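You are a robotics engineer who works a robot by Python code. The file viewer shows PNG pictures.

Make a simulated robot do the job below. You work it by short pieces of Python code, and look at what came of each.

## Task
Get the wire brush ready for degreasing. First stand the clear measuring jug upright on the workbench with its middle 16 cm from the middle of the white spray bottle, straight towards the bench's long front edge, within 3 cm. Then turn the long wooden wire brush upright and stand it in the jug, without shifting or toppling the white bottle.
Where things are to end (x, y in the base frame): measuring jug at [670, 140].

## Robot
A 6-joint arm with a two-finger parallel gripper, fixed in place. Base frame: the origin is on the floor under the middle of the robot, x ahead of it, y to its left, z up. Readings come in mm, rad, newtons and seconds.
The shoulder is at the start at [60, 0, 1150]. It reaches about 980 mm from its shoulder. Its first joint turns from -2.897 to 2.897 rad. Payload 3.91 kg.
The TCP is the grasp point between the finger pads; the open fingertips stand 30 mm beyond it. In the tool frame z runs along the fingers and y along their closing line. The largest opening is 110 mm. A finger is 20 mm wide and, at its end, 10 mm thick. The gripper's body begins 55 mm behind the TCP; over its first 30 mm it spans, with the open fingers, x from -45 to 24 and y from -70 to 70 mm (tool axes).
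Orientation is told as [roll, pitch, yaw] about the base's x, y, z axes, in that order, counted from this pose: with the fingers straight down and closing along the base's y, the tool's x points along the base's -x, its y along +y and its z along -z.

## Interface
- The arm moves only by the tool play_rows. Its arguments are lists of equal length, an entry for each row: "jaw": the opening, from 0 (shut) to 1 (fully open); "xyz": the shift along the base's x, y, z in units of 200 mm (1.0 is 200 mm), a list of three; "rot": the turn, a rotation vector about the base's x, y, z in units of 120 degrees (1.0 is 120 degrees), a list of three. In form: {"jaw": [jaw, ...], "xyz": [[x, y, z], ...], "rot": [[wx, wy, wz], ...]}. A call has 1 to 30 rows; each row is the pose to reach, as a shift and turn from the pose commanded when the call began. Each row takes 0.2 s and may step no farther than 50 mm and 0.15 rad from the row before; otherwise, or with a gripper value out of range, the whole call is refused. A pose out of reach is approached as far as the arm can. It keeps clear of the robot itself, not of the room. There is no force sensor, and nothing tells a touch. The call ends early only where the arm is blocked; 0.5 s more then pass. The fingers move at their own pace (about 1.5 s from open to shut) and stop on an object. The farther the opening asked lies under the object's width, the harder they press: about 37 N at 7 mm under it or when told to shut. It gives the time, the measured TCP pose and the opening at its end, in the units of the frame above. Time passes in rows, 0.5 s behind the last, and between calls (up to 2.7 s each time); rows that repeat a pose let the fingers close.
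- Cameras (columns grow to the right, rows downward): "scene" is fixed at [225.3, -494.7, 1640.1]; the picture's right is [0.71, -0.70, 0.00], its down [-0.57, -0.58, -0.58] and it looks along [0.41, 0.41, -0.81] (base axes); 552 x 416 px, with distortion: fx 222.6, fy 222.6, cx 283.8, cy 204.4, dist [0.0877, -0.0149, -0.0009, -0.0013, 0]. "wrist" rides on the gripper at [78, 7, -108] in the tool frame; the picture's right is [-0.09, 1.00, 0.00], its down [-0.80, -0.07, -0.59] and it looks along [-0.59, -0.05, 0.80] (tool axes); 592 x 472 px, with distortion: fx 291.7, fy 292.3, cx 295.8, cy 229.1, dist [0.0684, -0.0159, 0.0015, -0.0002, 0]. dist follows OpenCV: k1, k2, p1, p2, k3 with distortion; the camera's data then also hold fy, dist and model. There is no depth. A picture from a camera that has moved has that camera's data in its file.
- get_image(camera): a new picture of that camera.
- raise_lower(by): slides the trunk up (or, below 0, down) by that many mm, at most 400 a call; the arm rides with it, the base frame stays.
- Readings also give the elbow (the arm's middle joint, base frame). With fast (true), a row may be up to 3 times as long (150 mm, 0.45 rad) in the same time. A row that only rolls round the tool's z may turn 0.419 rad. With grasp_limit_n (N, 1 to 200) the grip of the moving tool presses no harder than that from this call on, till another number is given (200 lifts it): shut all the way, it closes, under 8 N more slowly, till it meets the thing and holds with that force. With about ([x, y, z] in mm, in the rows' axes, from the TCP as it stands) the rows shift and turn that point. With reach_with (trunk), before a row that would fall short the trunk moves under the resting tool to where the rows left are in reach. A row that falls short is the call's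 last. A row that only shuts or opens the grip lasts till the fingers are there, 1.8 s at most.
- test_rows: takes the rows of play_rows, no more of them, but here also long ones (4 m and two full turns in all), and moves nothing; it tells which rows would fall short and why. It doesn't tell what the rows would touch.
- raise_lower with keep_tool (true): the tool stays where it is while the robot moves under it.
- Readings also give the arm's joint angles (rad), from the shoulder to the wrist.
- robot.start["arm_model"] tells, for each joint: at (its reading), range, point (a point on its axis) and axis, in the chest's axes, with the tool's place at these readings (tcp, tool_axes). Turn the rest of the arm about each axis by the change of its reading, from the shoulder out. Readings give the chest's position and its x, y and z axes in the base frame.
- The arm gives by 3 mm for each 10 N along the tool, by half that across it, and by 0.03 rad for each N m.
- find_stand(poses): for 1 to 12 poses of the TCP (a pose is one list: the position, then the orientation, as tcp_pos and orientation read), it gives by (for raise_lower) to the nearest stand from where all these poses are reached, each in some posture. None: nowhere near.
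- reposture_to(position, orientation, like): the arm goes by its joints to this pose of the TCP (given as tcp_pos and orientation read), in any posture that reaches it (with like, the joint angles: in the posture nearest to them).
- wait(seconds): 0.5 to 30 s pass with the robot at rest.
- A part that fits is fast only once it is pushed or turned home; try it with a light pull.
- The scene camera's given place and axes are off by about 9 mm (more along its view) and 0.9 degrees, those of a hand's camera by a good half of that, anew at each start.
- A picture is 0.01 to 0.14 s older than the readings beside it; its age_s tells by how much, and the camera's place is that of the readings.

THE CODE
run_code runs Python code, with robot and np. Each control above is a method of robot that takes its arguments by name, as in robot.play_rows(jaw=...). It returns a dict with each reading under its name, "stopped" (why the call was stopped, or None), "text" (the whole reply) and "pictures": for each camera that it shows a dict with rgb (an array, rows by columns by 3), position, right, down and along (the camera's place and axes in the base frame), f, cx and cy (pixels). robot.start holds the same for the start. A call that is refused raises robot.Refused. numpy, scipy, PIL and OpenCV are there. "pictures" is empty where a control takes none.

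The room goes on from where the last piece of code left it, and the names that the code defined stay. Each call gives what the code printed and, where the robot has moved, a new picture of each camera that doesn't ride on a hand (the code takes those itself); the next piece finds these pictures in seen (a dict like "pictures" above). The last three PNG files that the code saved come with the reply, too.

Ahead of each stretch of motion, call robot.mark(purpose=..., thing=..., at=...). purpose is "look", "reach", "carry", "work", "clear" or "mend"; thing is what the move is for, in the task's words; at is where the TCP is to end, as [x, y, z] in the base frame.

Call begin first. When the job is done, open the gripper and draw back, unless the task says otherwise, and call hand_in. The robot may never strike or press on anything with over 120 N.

Request:
begin()

```text
The code runs in /workdir/runs/start0.
clock: 0.0
tcp_pos: [375.9, 220.8, 1302.7]
orientation: [0.001, 0.001, 0.0]
grip_width: 110.1
joint angles: [-0.609, -0.052, 0.0, 1.845, 0.0, 1.349, 0.609]
elbow: [73.3, 8.7, 1551.5]
trunk travel left (down, up): [-575.0, 35.0]
chest position: [-0.3, 0.9, 1149.2]
chest axes: [[1.0, -0.0002, 0.0], [0.0002, 1.0, 0.0], [0.0, 0.0, 1.0]]
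at 0 s; pictures: scene
```

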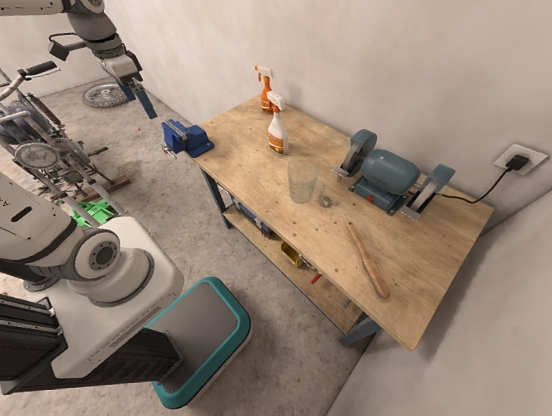

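```python
from PIL import Image
import cv2
print({k:v for k,v in robot.start.items() if k not in('pictures',)})
s=robot.get_image(camera='scene'); w=robot.get_image(camera='wrist')
S=s['pictures']['scene']; W=w['pictures']['wrist']
print({k:v for k,v in S.items() if k!='rgb'}); print({k:v for k,v in W.items() if k!='rgb'})
def up(rgb,box,k,name):
    im=Image.fromarray(rgb).crop(box); im=im.resize((im.width*k,im.height*k),Image.LANCZOS); im.save(name)
up(S['rgb'],(220,50,460,330),4,'a.png')
up(W['rgb'],(0,0,592,472),2,'b.png')
```

```text
{'stopped': None, 'text': 'clock: 0.0\ntcp_pos: [375.9, 220.8, 1302.7]\norientation: [0.001, 0.001, 0.0]\ngrip_width: 110.1\njoint angles: [-0.609, -0.052, 0.0, 1.845, 0.0, 1.349, 0.609]\nelbow: [73.3, 8.7, 1551.5]\ntrunk travel left (down, up): [-575.0, 35.0]\nchest position: [-0.3, 0.9, 1149.2]\nchest axes: [[1.0, -0.0002, 0.0], [0.0002, 1.0, 0.0], [0.0, 0.0, 1.0]]', 'clock': 0.0, 'tcp_pos': [375.9, 220.8, 1302.7], 'orientation': [0.001, 0.001, 0.0], 'grip_width': 110.1, 'joint angles': [-0.609, -0.052, 0.0, 1.845, 0.0, 1.349, 0.609], 'elbow': [73.3, 8.7, 1551.5], 'trunk travel left (down, up)': [-575.0, 35.0], 'chest position': [-0.3, 0.9, 1149.2], 'chest axes': [[1.0, -0.0002, 0.0], [0.0002, 1.0, 0.0], [0.0, 0.0, 1.0]], 'arm_model': {'at': [-0.60895, -0.05253, 0.0, 1.84516, 0.0, 1.34896, 0.60912], 'range': [[-2.86234, 2.86234], [-1.46608, 2.05949], [0.0, 0.0], [0.03491, 2.56563], [-2.86234, 2.86234], [-2.00713, 2.00713], [-3.00197, 3.00197]], 'point': [[60.0, 0.0, -159.8], [60.0, 0.0, 0.2], [54.8, -3.7, 120.0], [73.7, 9.5, 401.6], [175.2, 80.3, 412.4], [376.6, 220.7, 357.0], [376.6, 220.7, 287.0]], 'axis': [[0.0, 0.0, -1.0], [-0.572, 0.8203, 0.0], [0.0, 0.0, 0.0], [-0.572, 0.8203, 0.0], [0.8002, 0.558, -0.2201], [-0.572, 0.8203, 0.0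], [0.0001, 0.0, -1.0]], 'slides': [False, False, False, False, False, False, False], 'tcp': [376.6, 220.7, 152.0], 'tool_axes': [[-1.0, 0.0001, -0.0001], [0.0001, 1.0, 0.0], [0.0001, 0.0, -1.0]]}}
{'position': array([ 225.3, -494.7, 1640.1]), 'right': array([ 0.7115, -0.7027,  0.    ]), 'down': array([-0.5721, -0.5792, -0.5807]), 'along': array([ 0.4081,  0.4132, -0.8141]), 'f': 222.6, 'cx': 283.8, 'cy': 204.4, 'fy': 222.6, 'dist': array([ 0.0877, -0.0149, -0.0009, -0.0013,  0.    ]), 'model': 'radial', 'age_s': 0.087}
{'position': array([ 300.7,  228.5, 1410.3]), 'right': array([ 0.0881,  0.9961, -0.    ]), 'down': array([ 0.801 , -0.0708,  0.5945]), 'along': array([ 0.5921, -0.0524, -0.8041]), 'f': 291.7, 'cx': 295.8, 'cy': 229.1, 'fy': 292.3, 'dist': array([ 0.0684, -0.0159,  0.0015, -0.0002,  0.    ]), 'model': 'radial', 'age_s': 0.043}
at 0 s; pictures: a.png, b.png
```

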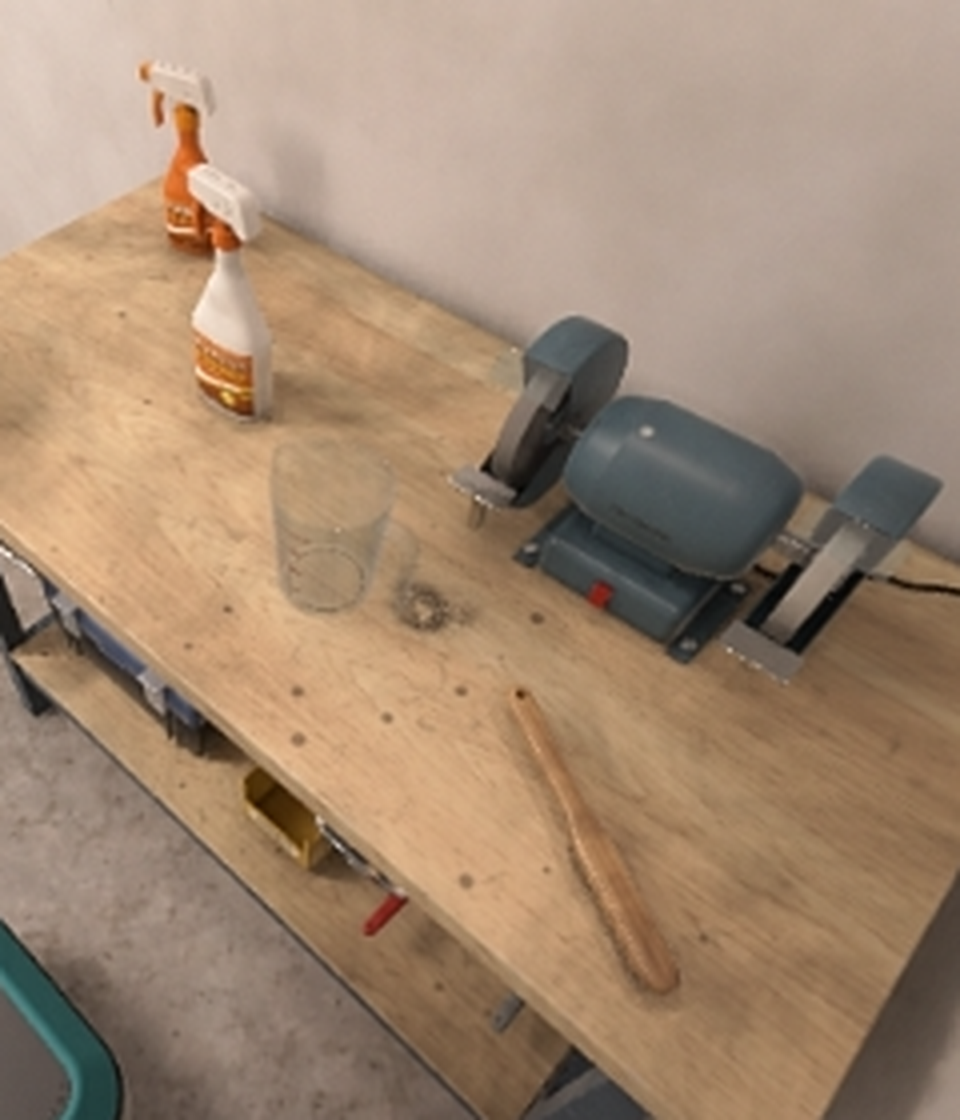

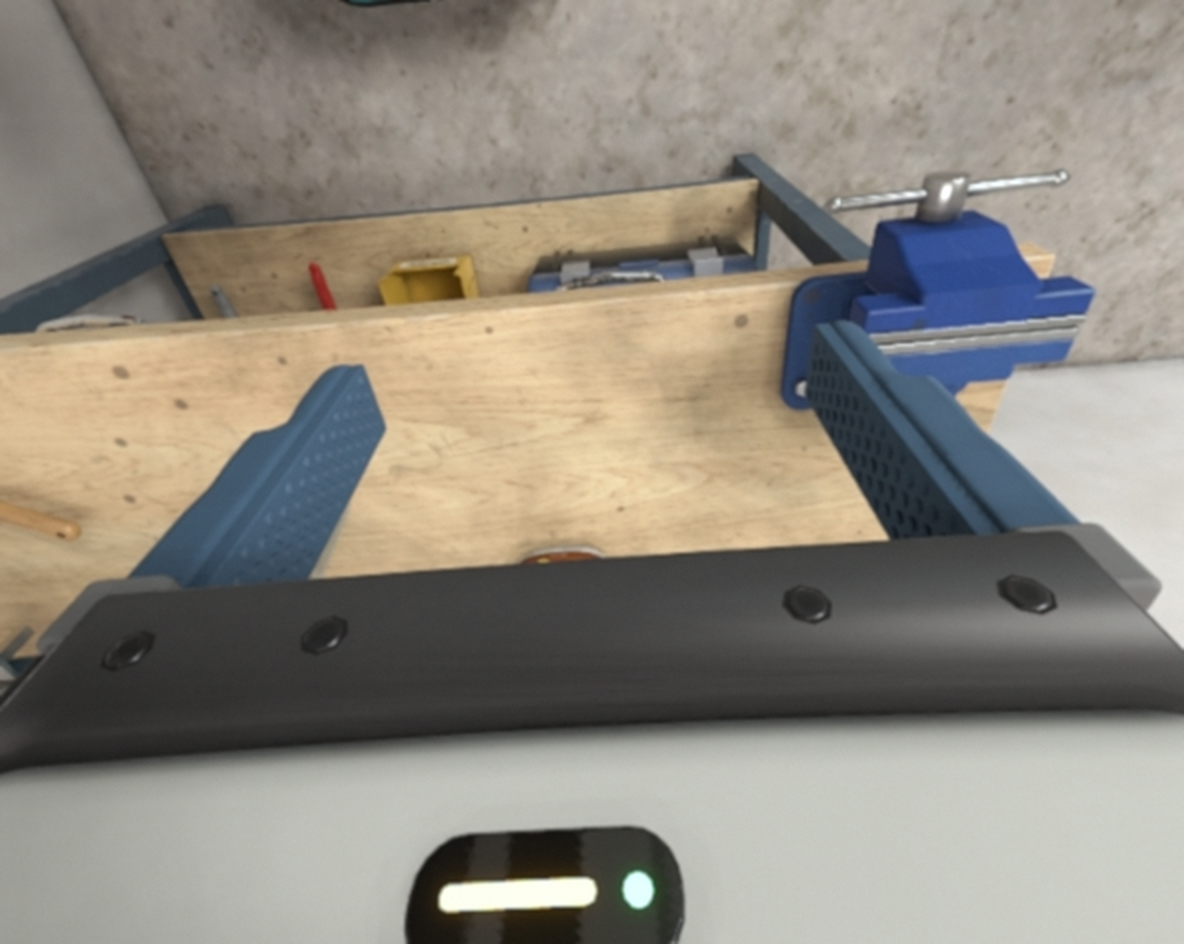

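```python
def K(P): return np.array([[P['f'],0,P['cx']],[0,P['fy'],P['cy']],[0,0,1.]])
def Rm(P): return np.array([P['right'],P['down'],P['along']],float)
def ray(P,u,v):
    p=cv2.undistortPoints(np.array([[[u,v]]],float),K(P),np.array(P['dist'],float))[0,0]
    d=Rm(P).T@np.array([p[0],p[1],1.]); return np.array(P['position'],float),d/np.linalg.norm(d)
def onz(P,u,v,z):
    o,d=ray(P,u,v); return o+d*(z-o[2])/d[2]
def proj(P,X):
    X=np.atleast_2d(np.array(X,float)); c=(X-P['position'])@Rm(P).T
    return cv2.projectPoints(c,np.zeros(3),np.zeros(3),K(P),np.array(P['dist'],float))[0][:,0]
def tri(*obs):
    A=np.zeros((3,3));b=np.zeros(3);rs=[]
    for P,u,v in obs:
        o,d=ray(P,u,v);M=np.eye(3)-np.outer(d,d);A+=M;b+=M@o;rs.append((o,M))
    X=np.linalg.solve(A,b);return X,[round(float(np.linalg.norm(M@(X-o))),1) for o,M in rs]
sa=lambda x,y:(220+(x+.5)/4-.5,50+(y+.5)/4-.5)
wb=lambda x,y:((x+.5)/2-.5,(y+.5)/2-.5)
pairs=[((519,693),(60,534)),((461,691),(129,498)),((387,717),(121,442)),((298,739),(121,372)),((297,691),(180,404)),((189,646),(282,360)),((146,402),(620,509))]
for a,b in pairs:
    X,e=tri((S,*sa(*a)),(W,*wb(*b)));print(X.round(),e)
up(S['rgb'],(270,140,350,220),12,'a.png')
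up(S['rgb'],(320,205,420,310),10,'b.png')
up(S['rgb'],(240,55,310,165),10,'c.png')
```

```text
[ 689. -365.  943.] [2.8, 2.8]
[ 680. -317.  900.] [3.3, 3.3]
[ 609. -285.  899.] [3.5, 3.5]
[ 532. -242.  897.] [3.5, 3.5]
[ 569. -205.  898.] [4.1, 4.1]
[532. -91. 894.] [4.3, 4.3]
[743. 220. 896.] [9.1, 9.1]
at 0 s; pictures: a.png, b.png, c.png
```

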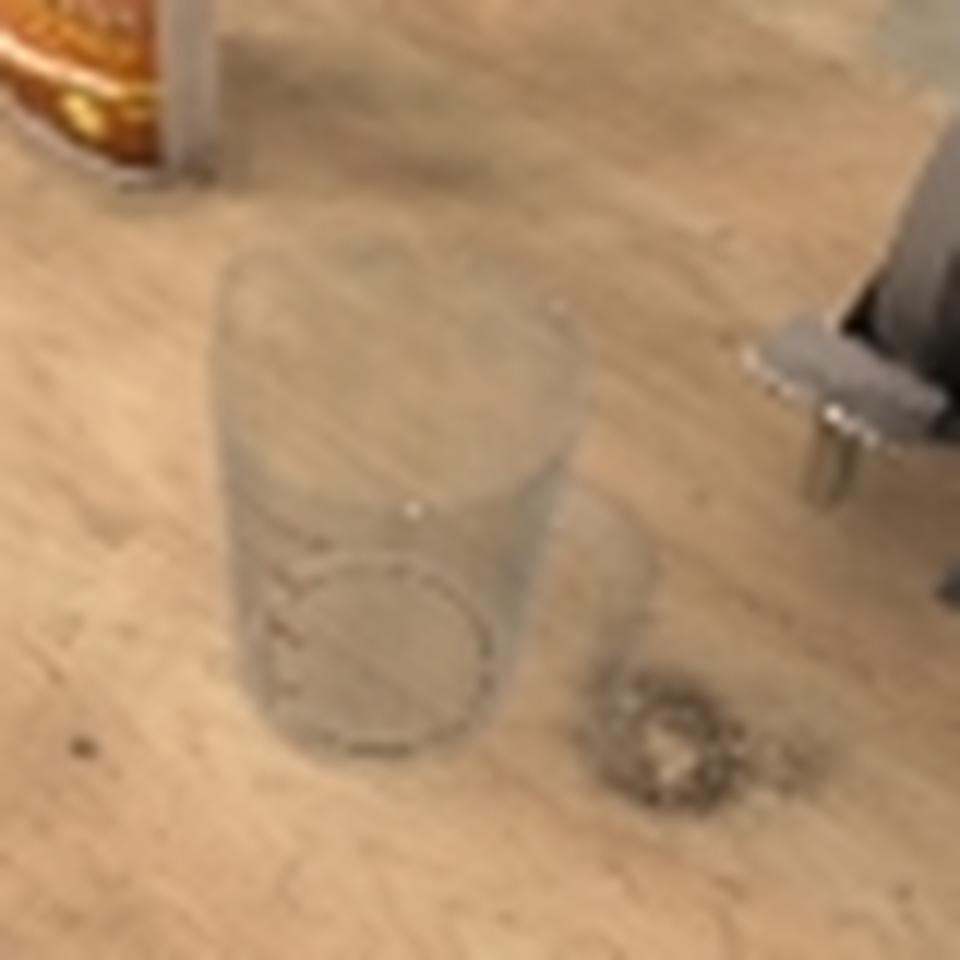

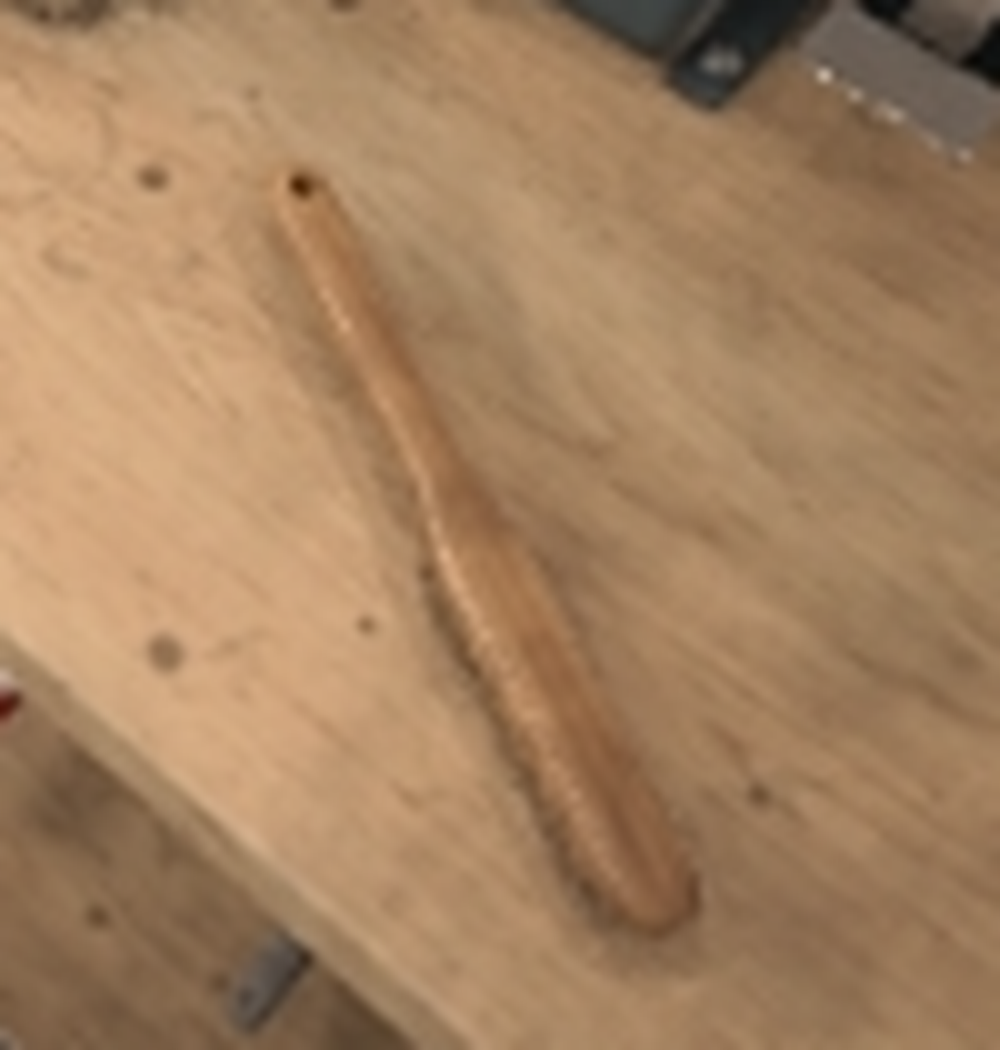

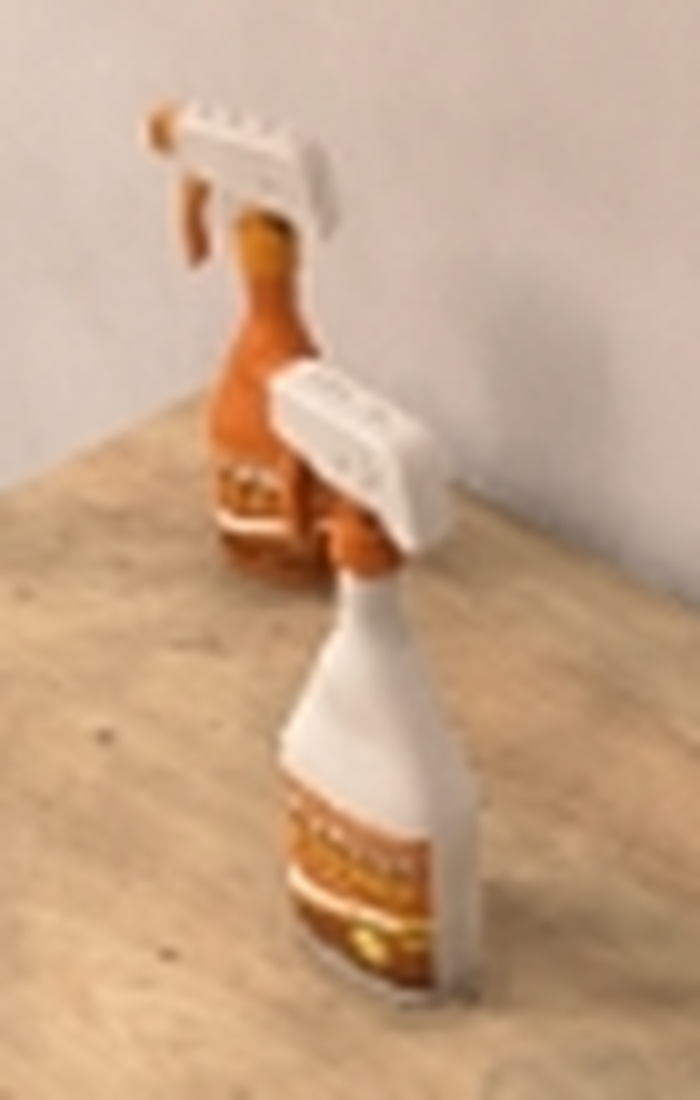

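```python
Z=898
def cr(x0,y0,k): return lambda x,y:(x0+(x+.5)/k-.5,y0+(y+.5)/k-.5)
ca=cr(270,140,12); cb=cr(320,205,10); cc=cr(240,55,10)
for n,p in dict(c=(378,655),l=(258,655),r=(495,655),t=(378,560),b=(378,752),cup=(670,750),cup2=(790,765)).items(): print(n,onz(S,*ca(*p),Z+3).round())
for h in (120,140,150,160,170,180):
    print(h,[onz(S,*ca(*p),Z+h).round() for p in [(212,370),(595,370),(410,238),(410,512),(240,260)]])
print('bottle',[onz(S,*cc(*p),Z).round() for p in [(295,940),(400,1003),(480,985),(385,955)]])
print('brush',[onz(S,*cb(*p),940).round() for p in [(300,170),(300,185),(450,500),(660,925),(440,550),(520,540),(610,890),(695,880)]])
print('edge',[onz(S,*p,Z).round() for p in [(192,160),(413,349),(495,208),(258,95),(300,254)]])
# wrist
print([onz(W,*wb(*p),Z).round() for p in [(520,560),(560,548),(603,558),(0,348),(500,312),(790,285)]])
up(W['rgb'],(0,200,200,340),6,'a.png')
```

```text
c [ 685. -133.  901.]
l [ 655. -103.  901.]
r [ 714. -162.  901.]
t [ 717. -103.  901.]
b [ 654. -161.  901.]
cup [ 725. -231.  901.]
cup2 [ 749. -263.  901.]
120 [array([ 659.,  -74., 1018.]), array([ 746., -160., 1018.]), array([ 749.,  -78., 1018.]), array([ 660., -159., 1018.]), array([ 701.,  -45., 1018.])]
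140 [array([ 645.,  -87., 1038.]), array([ 729., -171., 1038.]), array([ 732.,  -91., 1038.]), array([ 646., -170., 1038.]), array([ 686.,  -60., 1038.])]
150 [array([ 638.,  -94., 1048.]), array([ 721., -176., 1048.]), array([ 724.,  -98., 1048.]), array([ 639., -175., 1048.]), array([ 678.,  -67., 1048.])]
160 [array([ 631., -101., 1058.]), array([ 713., -182., 1058.]), array([ 715., -105., 1058.]), array([ 632., -181., 1058.]), array([ 671.,  -74., 1058.])]
170 [array([ 624., -108., 1068.]), array([ 704., -187., 1068.]), array([ 707., -111., 1068.]), array([ 625., -186., 1068.]), array([ 663.,  -81., 1068.])]
180 [array([ 617., -114., 1078.]), array([ 696., -192., 1078.]), array([ 698., -118., 1078.]), array([ 618., -191., 1078.]), array([ 655.,  -89., 1078.])]
bottle [array([784., 175., 898.]), array([790., 106., 898.]), array([826.,  88., 898.]), array([808., 136., 898.])]
brush [array([ 693., -362.,  940.]), array([ 687., -366.,  940.]), array([ 623., -470.,  940.]), array([ 554., -584.,  940.]), array([ 606., -478.,  940.]), array([ 627., -493.,  940.]), array([ 552., -569.,  940.]), array([ 573., -585.,  940.])]
edge [array([471., 364., 898.]), array([ 508., -706.,  898.]), array([1160., -699.,  898.]), array([1061.,  575.,  898.]), array([ 487., -311.,  898.])]
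[array([826.,  92., 898.]), array([810., 144., 898.]), array([832., 195., 898.]), array([ 504., -334.,  898.]), array([504., 126., 898.]), array([503., 387., 898.])]
at 0 s; pictures: a.png
```

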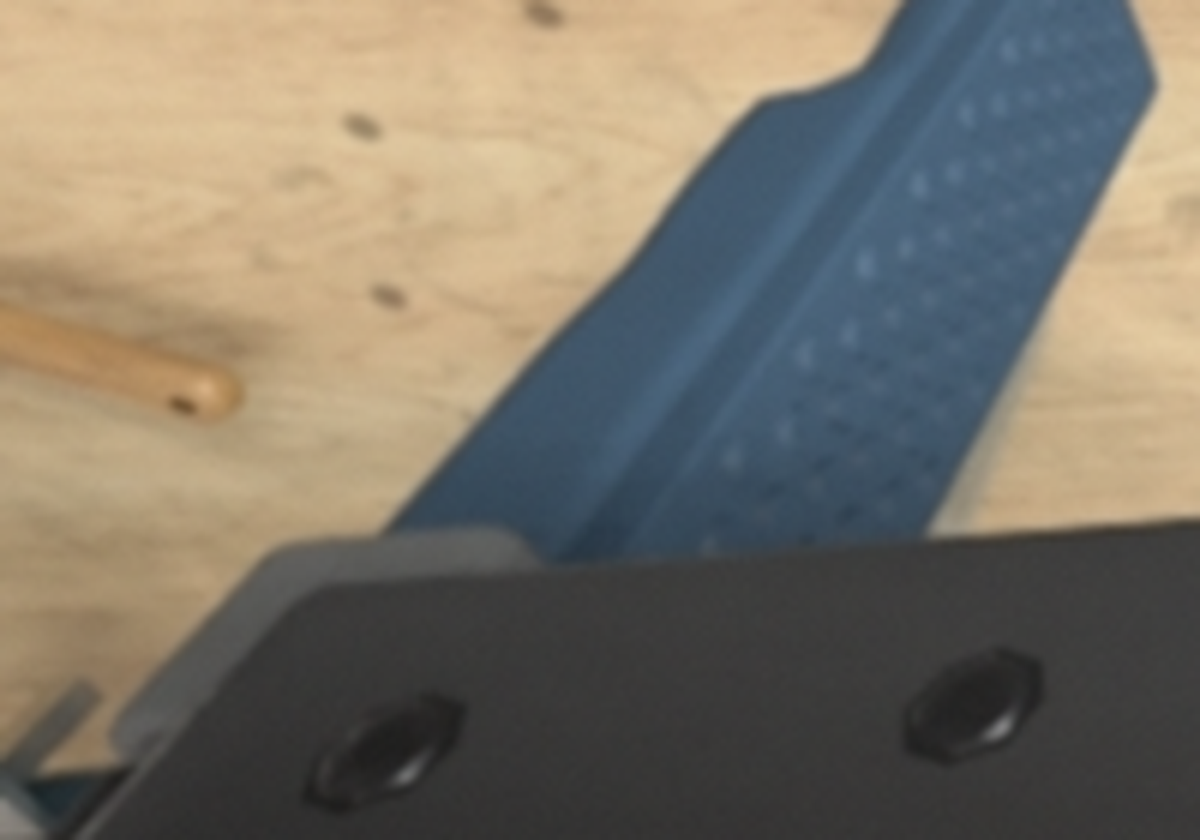

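```python
from scipy.spatial.transform import Rotation as Rot, Slerp
from scipy.interpolate import PchipInterpolator
R0=np.diag([-1.,1,-1])
def ori(o): return Rot.from_euler('xyz',o).as_matrix()@R0
def eul(R): return Rot.from_matrix(R@R0.T).as_euler('xyz')
def rv(v): return Rot.from_rotvec(v).as_matrix()
D=np.radians
cmd=dict(p=np.array([375.9,220.8,1302.7]),R=ori([0,0,0]),j=1.0)
def plan(wps,step=42,astep=0.125,start=None,nmin=3):
    # wps: list of (pos,R,jaw); smooth path through them, eased at both ends
    st=start or cmd
    P=np.array([st['p']]+[np.array(w[0],float) for w in wps]); Rs=Rot.from_matrix([st['R']]+[w[1] for w in wps]); J=[st['j']]+[w[2] for w in wps]
    L=[0]
    for i in range(1,len(P)):
        L.append(L[-1]+max(np.linalg.norm(P[i]-P[i-1])/step,(Rs[i]*Rs[i-1].inv()).magnitude()/astep,0.05))
    L=np.array(L); fp=PchipInterpolator(L,P); fr=Slerp(L,Rs)
    n=max(nmin,int(np.ceil(L[-1]))+2)
    while True:
        i=np.arange(n); v=np.minimum(1,np.minimum((i+1)/3,(n-i)/3)); s=np.clip(np.cumsum(v)/v.sum()*L[-1],0,L[-1])
        ps=fp(s); rs=fr(s)
        dp=np.linalg.norm(np.diff(np.vstack([P[0],ps]),axis=0),axis=1).max()
        rr=Rot.concatenate([Rs[0],rs]); da=(rr[1:]*rr[:-1].inv()).magnitude().max()
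        if dp<49 and da<0.147: break
        n+=1
    return [(ps[k],rs[k].as_matrix(),float(np.interp(s[k],L,J))) for k in range(n)]
def args(rows):
    return dict(jaw=[float(r[2]) for r in rows],xyz=[((r[0]-cmd['p'])/200).tolist() for r in rows],
      rot=[(Rot.from_matrix(r[1]@cmd['R'].T).as_rotvec()/D(120)).tolist() for r in rows])
def play(rows,**kw):
    global last
    r=robot.play_rows(**args(rows),**kw); last=r
    cmd.update(p=np.array(rows[-1][0]),R=rows[-1][1],j=rows[-1][2])
    print(r['text']); print('stopped',r['stopped'],'cmd',cmd['p'].round(1),eul(cmd['R']).round(3)); return r
def test(rows): print(robot.test_rows(**args(rows))['text'])
def shot(c): return robot.get_image(camera=c)['pictures'][c]
Rj=ori([0,0,D(60)])
rows=plan([([640,-100,1160],Rj,0.5)])
print(len(rows)); test(rows)
d=np.array([-0.53,-0.848,0]); zz=np.array([0,0,1.])
def frame(x,z):
    z=z/np.linalg.norm(z); x=x-z*(x@z); x/=np.linalg.norm(x); return np.array([x,np.cross(z,x),z]).T
for a in (0,20,35):
    Rb=frame(d,-zz*np.cos(D(a))+d*np.sin(D(a)))
    seq=[([640,-100,1160],Rj,.5),([640,-100,1025],Rj,.5),([622,170,1025],Rj,.5),([622,170,1140],Rj,.5),([680,-400,1050],Rb,.5),([660,-420,935],Rb,.5),([660,-420,1050],Rb,.5)]
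    for az in (58,30,0):
        h=np.array([np.cos(D(az)),np.sin(D(az)),0]); Rp=frame(-zz,h*np.cos(D(a))-zz*np.sin(D(a)))
        print(a,az); test([(np.array(p,float),R,j) for p,R,j in seq+[([670,140,1290],Rp,.5),([670,140,1100],Rp,.5)]])
```

```text
13
every row is in reach
0 58
every row is in reach
0 30
every row is in reach
0 0
would fall short: row 8, 9 (row 8: joint 6 at its end (1 is at the shoulder); short by 130.0 mm and 0.384 rad; another posture of the arm reaches the last pose; with reach_with the robot looks for a place from which the rows are in reach)
20 58
every row is in reach
20 30
every row is in reach
20 0
would fall short: row 8, 9 (row 8: the arm can't take that pose from this posture; short by 103.0 mm and 0.314 rad; another posture of the arm reaches the last pose; with reach_with the robot looks for a place from which the rows are in reach)
35 58
every row is in reach
35 30
every row is in reach
35 0
every row is in reach
at 0 s; pictures: scene
```

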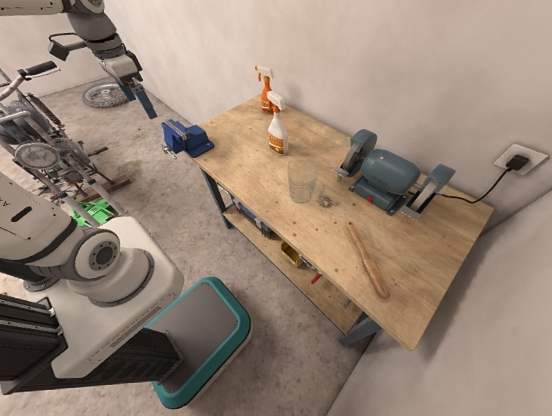

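```python
robot.mark(purpose='reach',thing='measuring jug',at=[640,-100,1135])
rows=plan([([640,-100,1135],Rj,0.5)])
play(rows)
W1=shot('wrist'); S1=shot('scene')
up(W1['rgb'],(0,0,592,472),2,'b.png'); up(S1['rgb'],(220,50,460,330),4,'a.png')
```

```text
clock: 3.4
tcp_pos: [641.9, -100.5, 1133.3]
orientation: [0.0, 0.001, 1.047]
grip_width: 54.8
joint angles: [0.171, 0.553, 0.0, 1.48, -0.002, 1.105, -1.218]
elbow: [298.8, -42.0, 1470.3]
joints allow a turn about the tool's z of: [4.189, -1.745]
trunk travel left (down, up): [-575.0, 35.0]
chest position: [0.1, 0.9, 1149.2]
chest axes: [[1.0, -0.0002, -0.0003], [0.0002, 1.0, -0.0001], [0.0003, 0.0001, 1.0]]
stopped None cmd [ 640. -100. 1135.] [0.    0.    1.047]
at 3 s; pictures: scene, b.png, a.png
```

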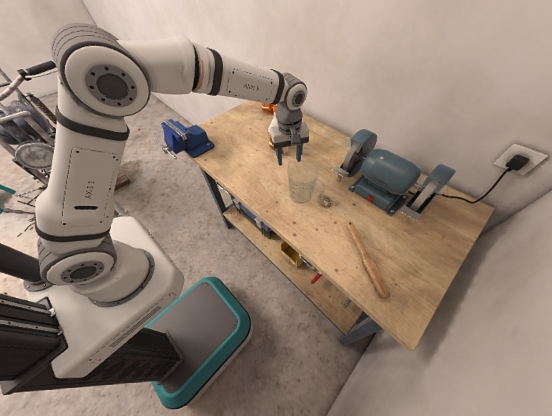

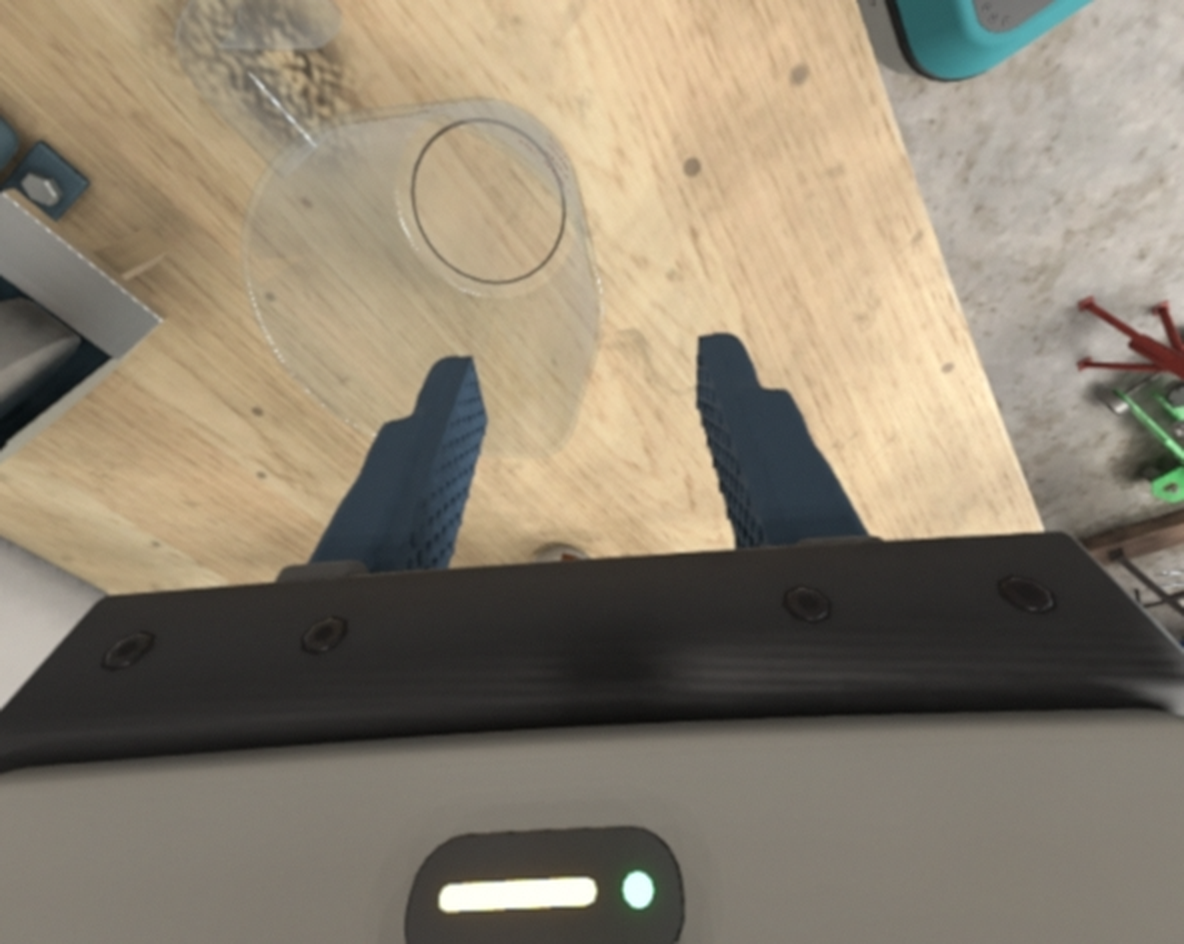

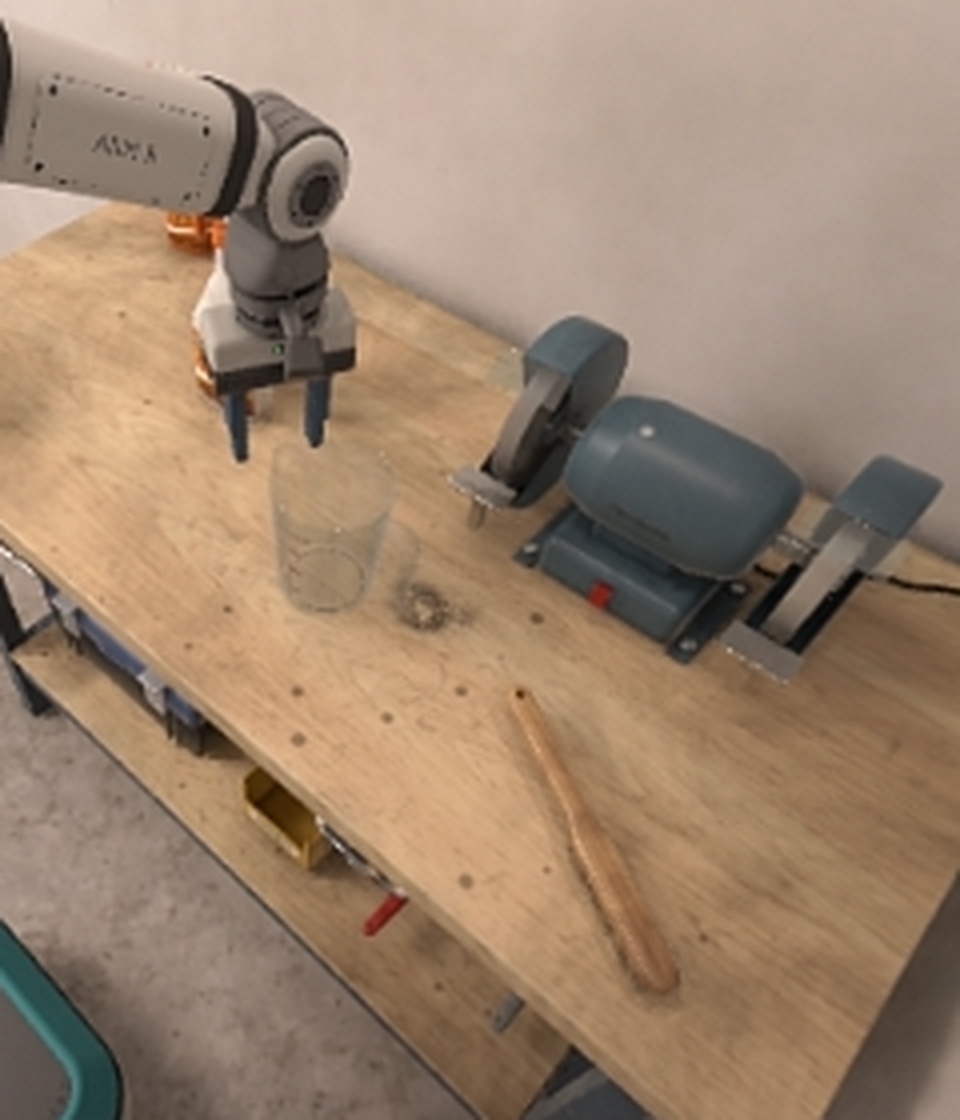

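```python
def circ(pts):
    p=np.array(pts)[:,:2];A=np.c_[2*p,np.ones(len(p))];s=np.linalg.lstsq(A,(p**2).sum(1),rcond=None)[0]
    r=np.sqrt(s[2]+s[0]**2+s[1]**2);return s[:2].round(1),round(r,1),(np.linalg.norm(p-s[:2],axis=1)-r).round(1)
for nm,a,b,c in [('k1',(297,691),(180,404),(799,74)),('k2',(228,609),None,(692,167)),('k3',(189,646),(282,360),(917,238))]:
    print(nm,tri((S,*sa(*a)),(W1,*wb(*c))), tri((W,*wb(*b)),(W1,*wb(*c))) if b else '')
print(tri((W,*wb(488,329)),(W1,*wb(948,367))))
ring=[(412,195),(566,205),(478,119),(500,283),(432,137),(548,258),(438,252),(540,143)]
print(circ([onz(W1,*wb(*p),902) for p in ring]))
rim=[(245,265),(262,325),(300,378),(350,422),(601,300),(592,365),(262,182),(310,138)]
for z in (1030,1040,1050,1060): print(z,circ([onz(W1,*wb(*p),z) for p in rim]),onz(W1,*wb(545,455),z).round())
g=W1['rgb'].astype(float)[0:260,60:340]; g=np.clip((g-g.mean((0,1)))*3+128,0,255).astype(np.uint8)
up(g,(0,0,280,260),4,'a.png')
```

```text
k1 (array([ 550.1384566 , -151.3533181 ,  914.17121015]), [59.1, 59.1]) (array([ 535.93394707, -118.02619743,  991.97154468]), [14.9, 14.9])
k2 (array([590.64992991, -81.60259379, 886.58480517]), [0.3, 0.3]) 
k3 (array([521.72727502, -54.79573395, 931.93230829]), [50.6, 50.6]) (array([513.39173862, -31.5535617 , 977.76551909]), [17.0, 17.0])
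(array([516.4989296 , 111.56963391, 901.60651768]), [1.6, 1.6])
(array([ 690., -131.]), np.float64(41.1), array([ 0.5,  0.1, -0.8,  0.7,  0.2, -0.6, -0.7,  0.5]))
1030 (array([ 698.8, -127.5]), np.float64(64.4), array([ 0.5,  0.2, -0.9,  0.3,  0.1,  0. ,  0.4, -0.7])) [ 704.  -51. 1030.]
1040 (array([ 694.1, -129.3]), np.float64(61.4), array([ 0.5,  0.2, -0.9,  0.3,  0.1,  0. ,  0.4, -0.6])) [ 699.  -56. 1040.]
1050 (array([ 689.3, -131. ]), np.float64(58.3), array([ 0.5,  0.2, -0.8,  0.2,  0.1,  0. ,  0.4, -0.6])) [ 694.  -61. 1050.]
1060 (array([ 684.6, -132.7]), np.float64(55.3), array([ 0.4,  0.2, -0.8,  0.2,  0.1,  0. ,  0.4, -0.6])) [ 689.  -67. 1060.]
at 3 s; pictures: a.png
```

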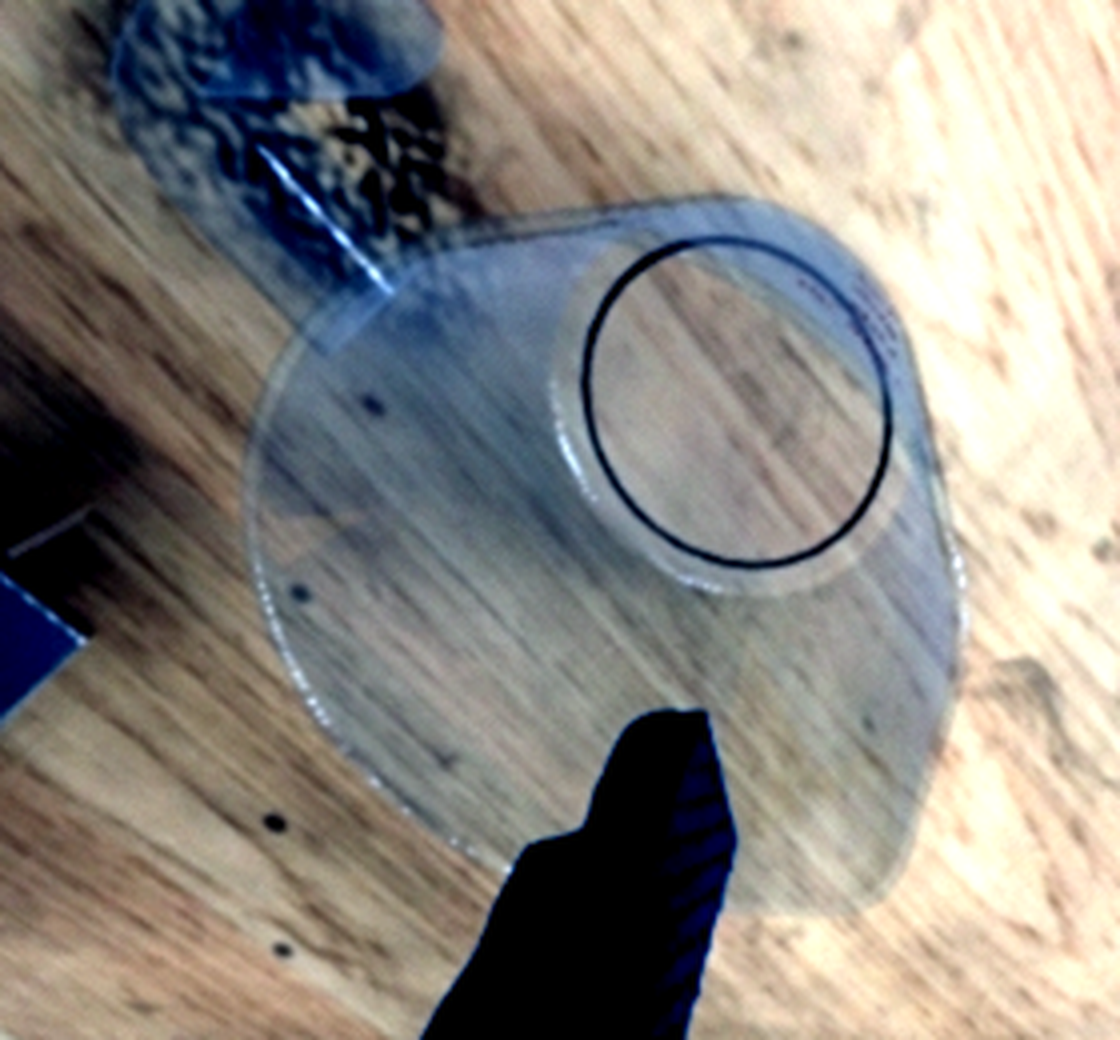

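```python
jc=np.array([690,-131.]); out=np.array([np.cos(D(150)),np.sin(D(150)),0])
Rg=frame(Rj[:,0],-zz*np.cos(D(4))-out*np.sin(D(4)))
pg=np.array([*(jc+57*out[:2]),1034.])
robot.mark(purpose='reach',thing='measuring jug',at=pg.tolist())
rows=plan([(pg,Rg,0.33)],step=32)
rows+= [(pg,Rg,0.33),(pg,Rg,0.0),(pg,Rg,0.0)]
play(rows,grasp_limit_n=30)
W2=shot('wrist'); S2=shot('scene')
up(W2['rgb'],(0,0,592,472),2,'b.png'); up(S2['rgb'],(260,110,360,220),9,'a.png')
```

```text
clock: 6.9
tcp_pos: [641.1, -100.4, 1033.9]
orientation: [-0.072, 0.0, 1.046]
grip_width: 4.0
joint angles: [0.162, 0.642, 0.0, 1.63, -0.038, 0.805, -1.185]
elbow: [325.7, -44.0, 1447.4]
joints allow a turn about the tool's z of: [4.189, -1.745]
trunk travel left (down, up): [-575.0, 35.0]
chest position: [-0.1, 0.8, 1149.3]
chest axes: [[1.0, -0.0002, -0.0002], [0.0002, 1.0, 0.0], [0.0002, 0.0, 1.0]]
stopped None cmd [ 640.6 -102.5 1034. ] [-0.07   0.     1.047]
at 7 s; pictures: scene, b.png, a.png
```

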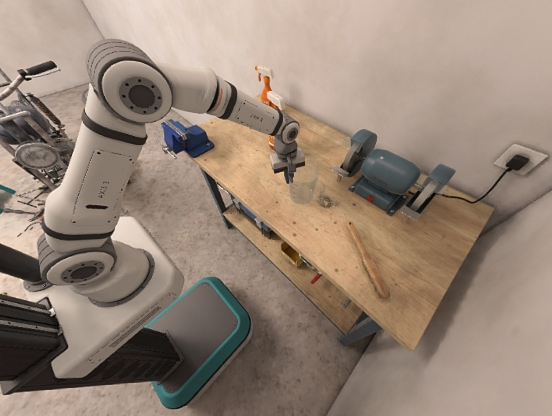

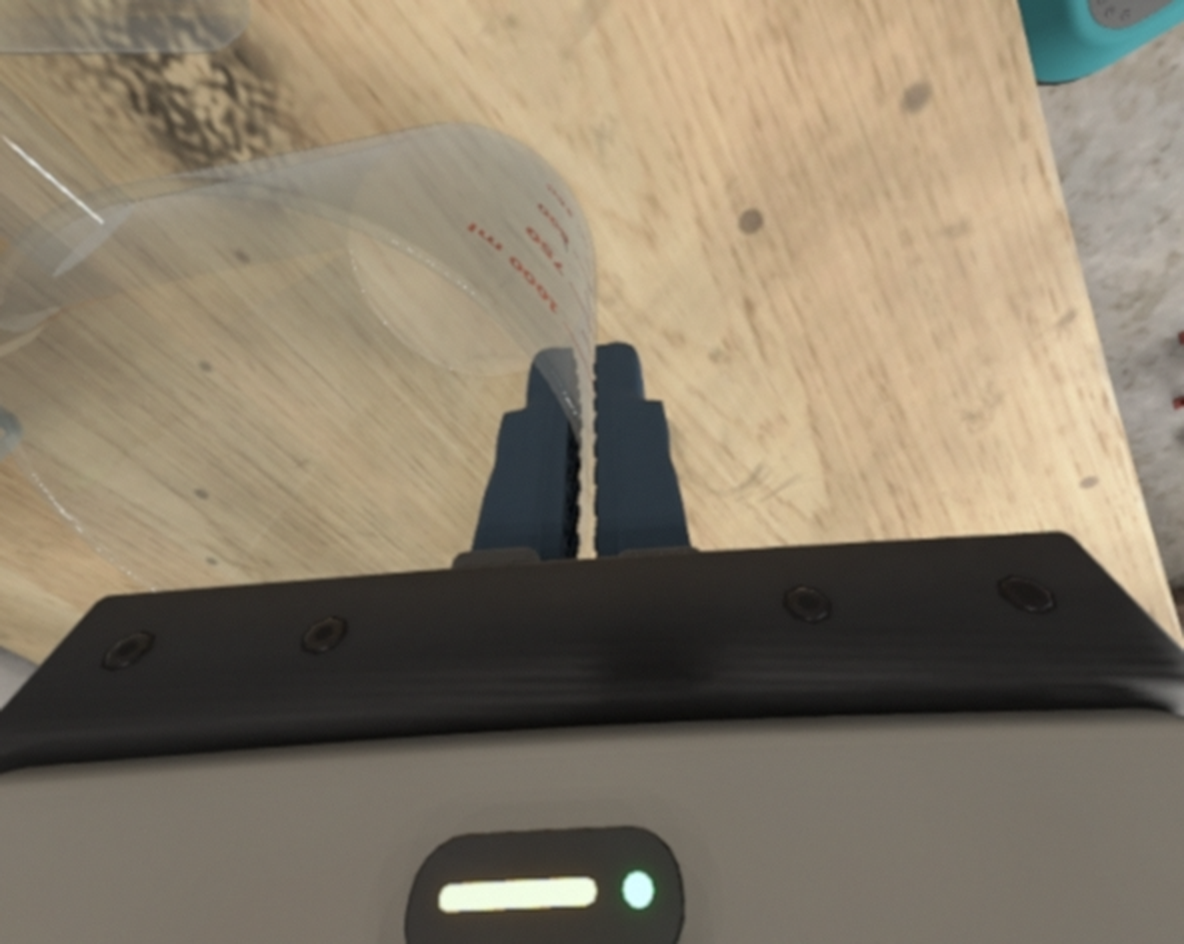

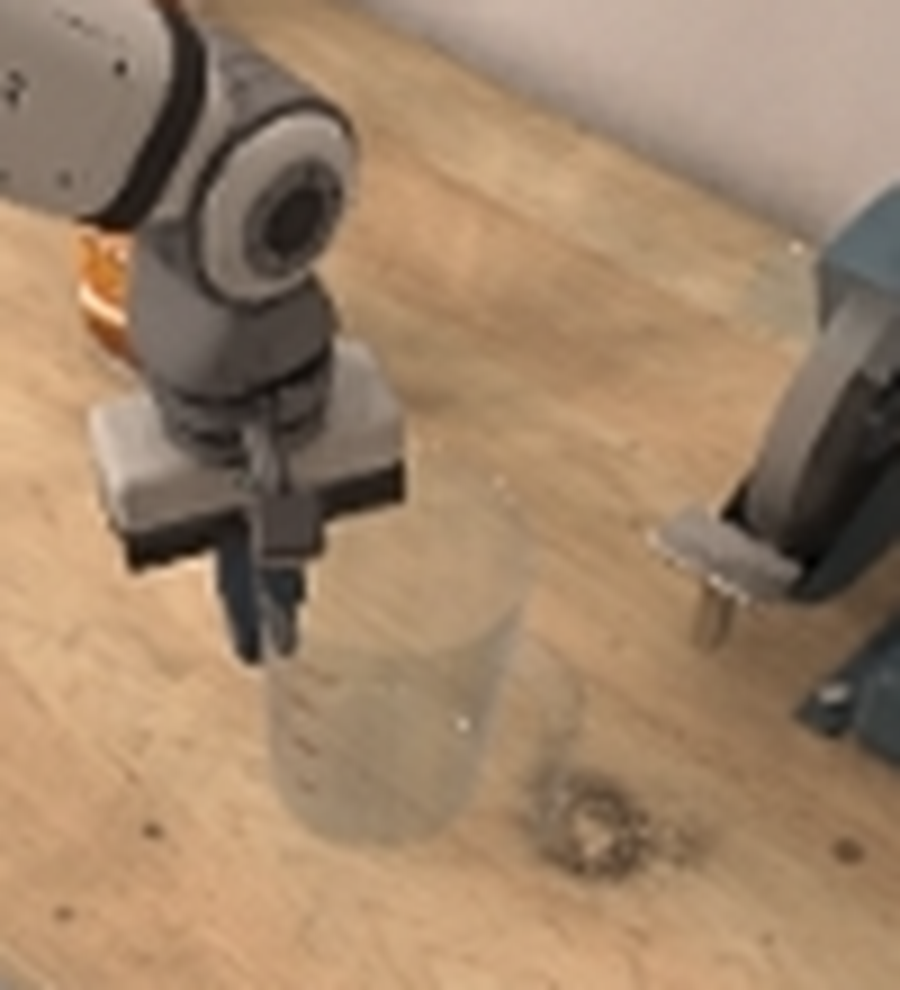

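```python
from PIL import ImageDraw
def overlay(P,curves,box,k,name,gain=1):
    g=P['rgb'].astype(float)
    if gain!=1:
        m=g[box[1]:box[3],box[0]:box[2]]; m=np.median(m.reshape(-1,3),axis=0); g=(g-m)*gain+150
    im=Image.fromarray(np.clip(g,0,255).astype(np.uint8)).crop(box); im=im.resize((im.width*k,im.height*k),Image.LANCZOS); dr=ImageDraw.Draw(im)
    for c in curves:
        for u,v in proj(P,c):
            x=(u-box[0]+.5)*k-.5;y=(v-box[1]+.5)*k-.5; dr.ellipse([x-1.5,y-1.5,x+1.5,y+1.5],fill=(255,0,0))
    im.save(name)
def C(c,r,z,n=48): t=np.linspace(0,2*np.pi,n,endpoint=False); return np.c_[c[0]+r*np.cos(t),c[1]+r*np.sin(t),np.full(n,z)]
overlay(W1,[C(jc,59,1048),C(jc,49,903)],(80,0,340,260),4,'a.png',2)
overlay(W2,[C(jc,59,1048),C(jc,49,903)],(0,0,340,300),3,'b.png',2)
for a,b in [((692,167),(751,221)),((799,74),(917,96)),((948,367),(1088,482)),((257,411),(201,493))]:
    print(tri((W1,*wb(*a)),(W2,*wb(*b))),onz(W1,*wb(*a),900).round(1),onz(W2,*wb(*b),900).round(1))
```

```text
(array([590.83897544, -81.6641159 , 887.58806747]), [0.3, 0.3]) [590.8 -84.5 900. ] [591.2 -85.7 900. ]
(array([528.06791787, -87.95182208, 891.54642937]), [0.3, 0.3]) [530.  -89.6 900. ] [530.  -90.7 900. ]
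(array([514.98598127, 112.60071179, 898.99665682]), [0.3, 0.3]) [514.9 111.7 900. ] [515.6 111.5 900. ]
(array([ 901.67035044, -121.98994699,  904.1874083 ]), [0.7, 0.7]) [ 905.4 -120.8  900. ] [ 907.2 -122.   900. ]
at 7 s; pictures: a.png, b.png
```

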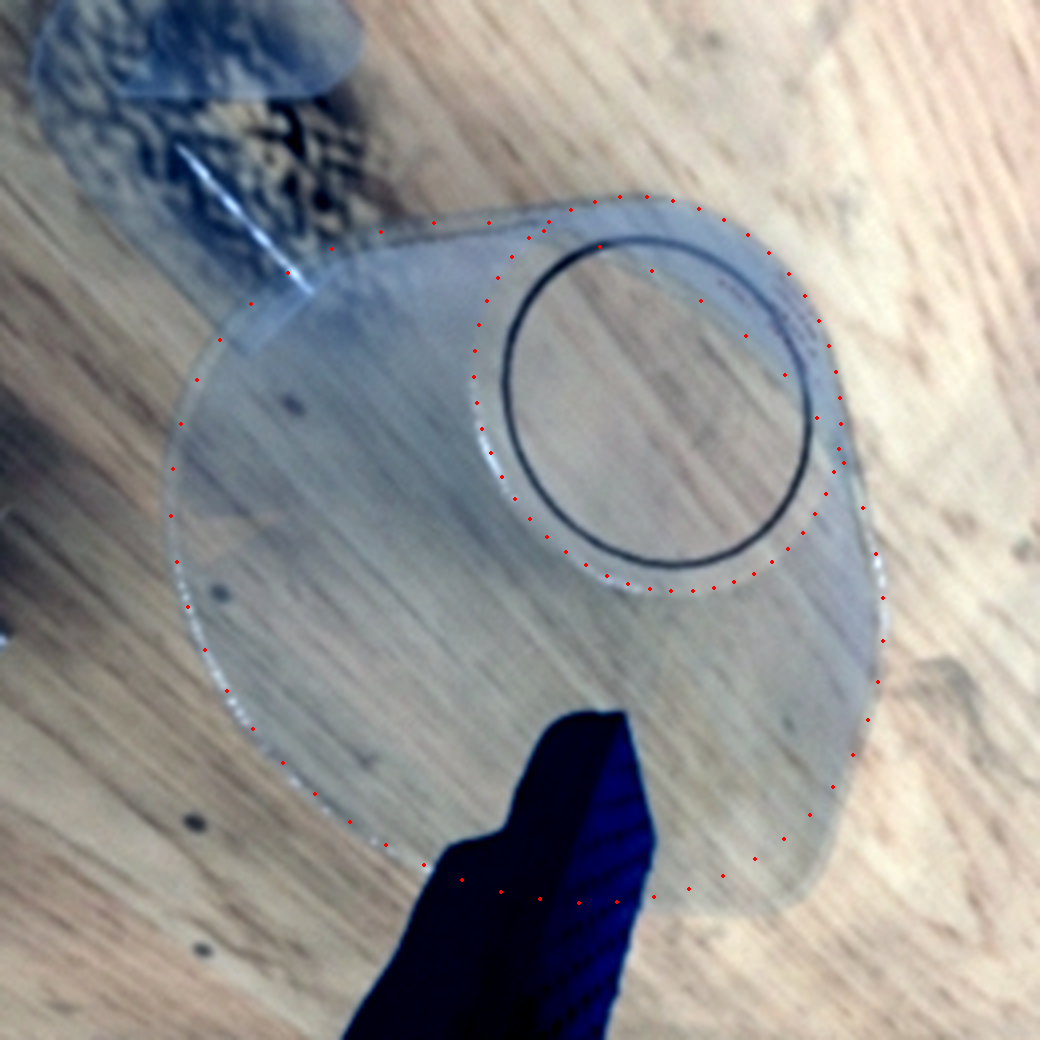

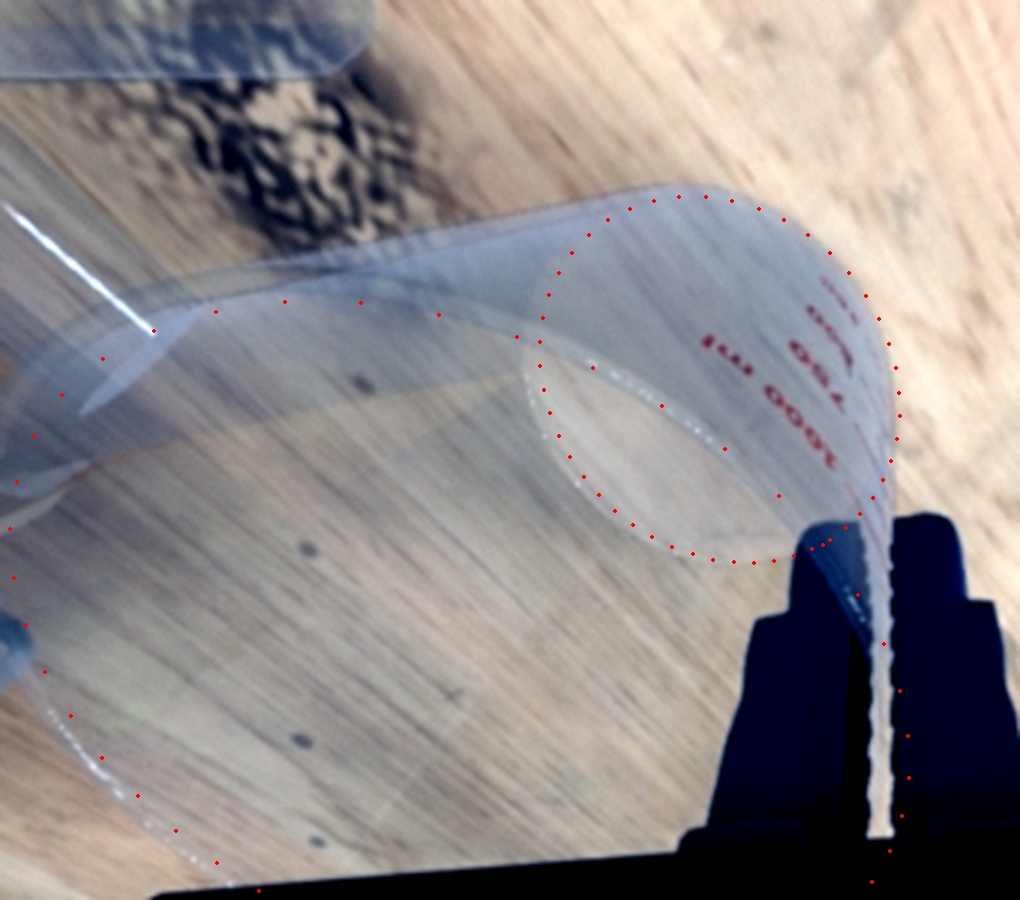

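```python
pp=np.array([619.5,175.,1033.5])
robot.mark(purpose='carry',thing='measuring jug',at=pp.tolist())
rows=plan([(pg+[0,3,28],Rg,0),([636,-50,1082],Rg,0),([623,125,1082],Rg,0),(pp+[0,-2,24],Rg,0),(pp,Rg,0)],step=36)
print(len(rows))
play(rows)
W3=shot('wrist'); S3=shot('scene')
jc2=np.array(last['tcp_pos'][:2])+[51,-33.5]; print(jc2)
overlay(W3,[C(jc2,59,1048),C(jc2,49,903)],(0,0,592,330),2,'b.png',1); up(S3['rgb'],(210,80,320,200),8,'a.png')
```

```text
12
clock: 9.8
tcp_pos: [619.6, 175.4, 1032.2]
orientation: [-0.073, -0.004, 1.049]
grip_width: 4.0
joint angles: [-0.323, 0.642, 0.0, 1.63, -0.073, 0.822, -0.675]
elbow: [316.6, 86.1, 1444.1]
joints allow a turn about the tool's z of: [3.665, -2.269]
trunk travel left (down, up): [-575.0, 35.0]
chest position: [-0.4, 0.7, 1149.3]
chest axes: [[1.0, -0.0001, 0.0001], [0.0001, 1.0, 0.0001], [-0.0001, -0.0001, 1.0]]
stopped None cmd [ 619.5  175.  1033.5] [-0.07   0.     1.047]
[670.6 141.9]
at 10 s; pictures: scene, b.png, a.png
```

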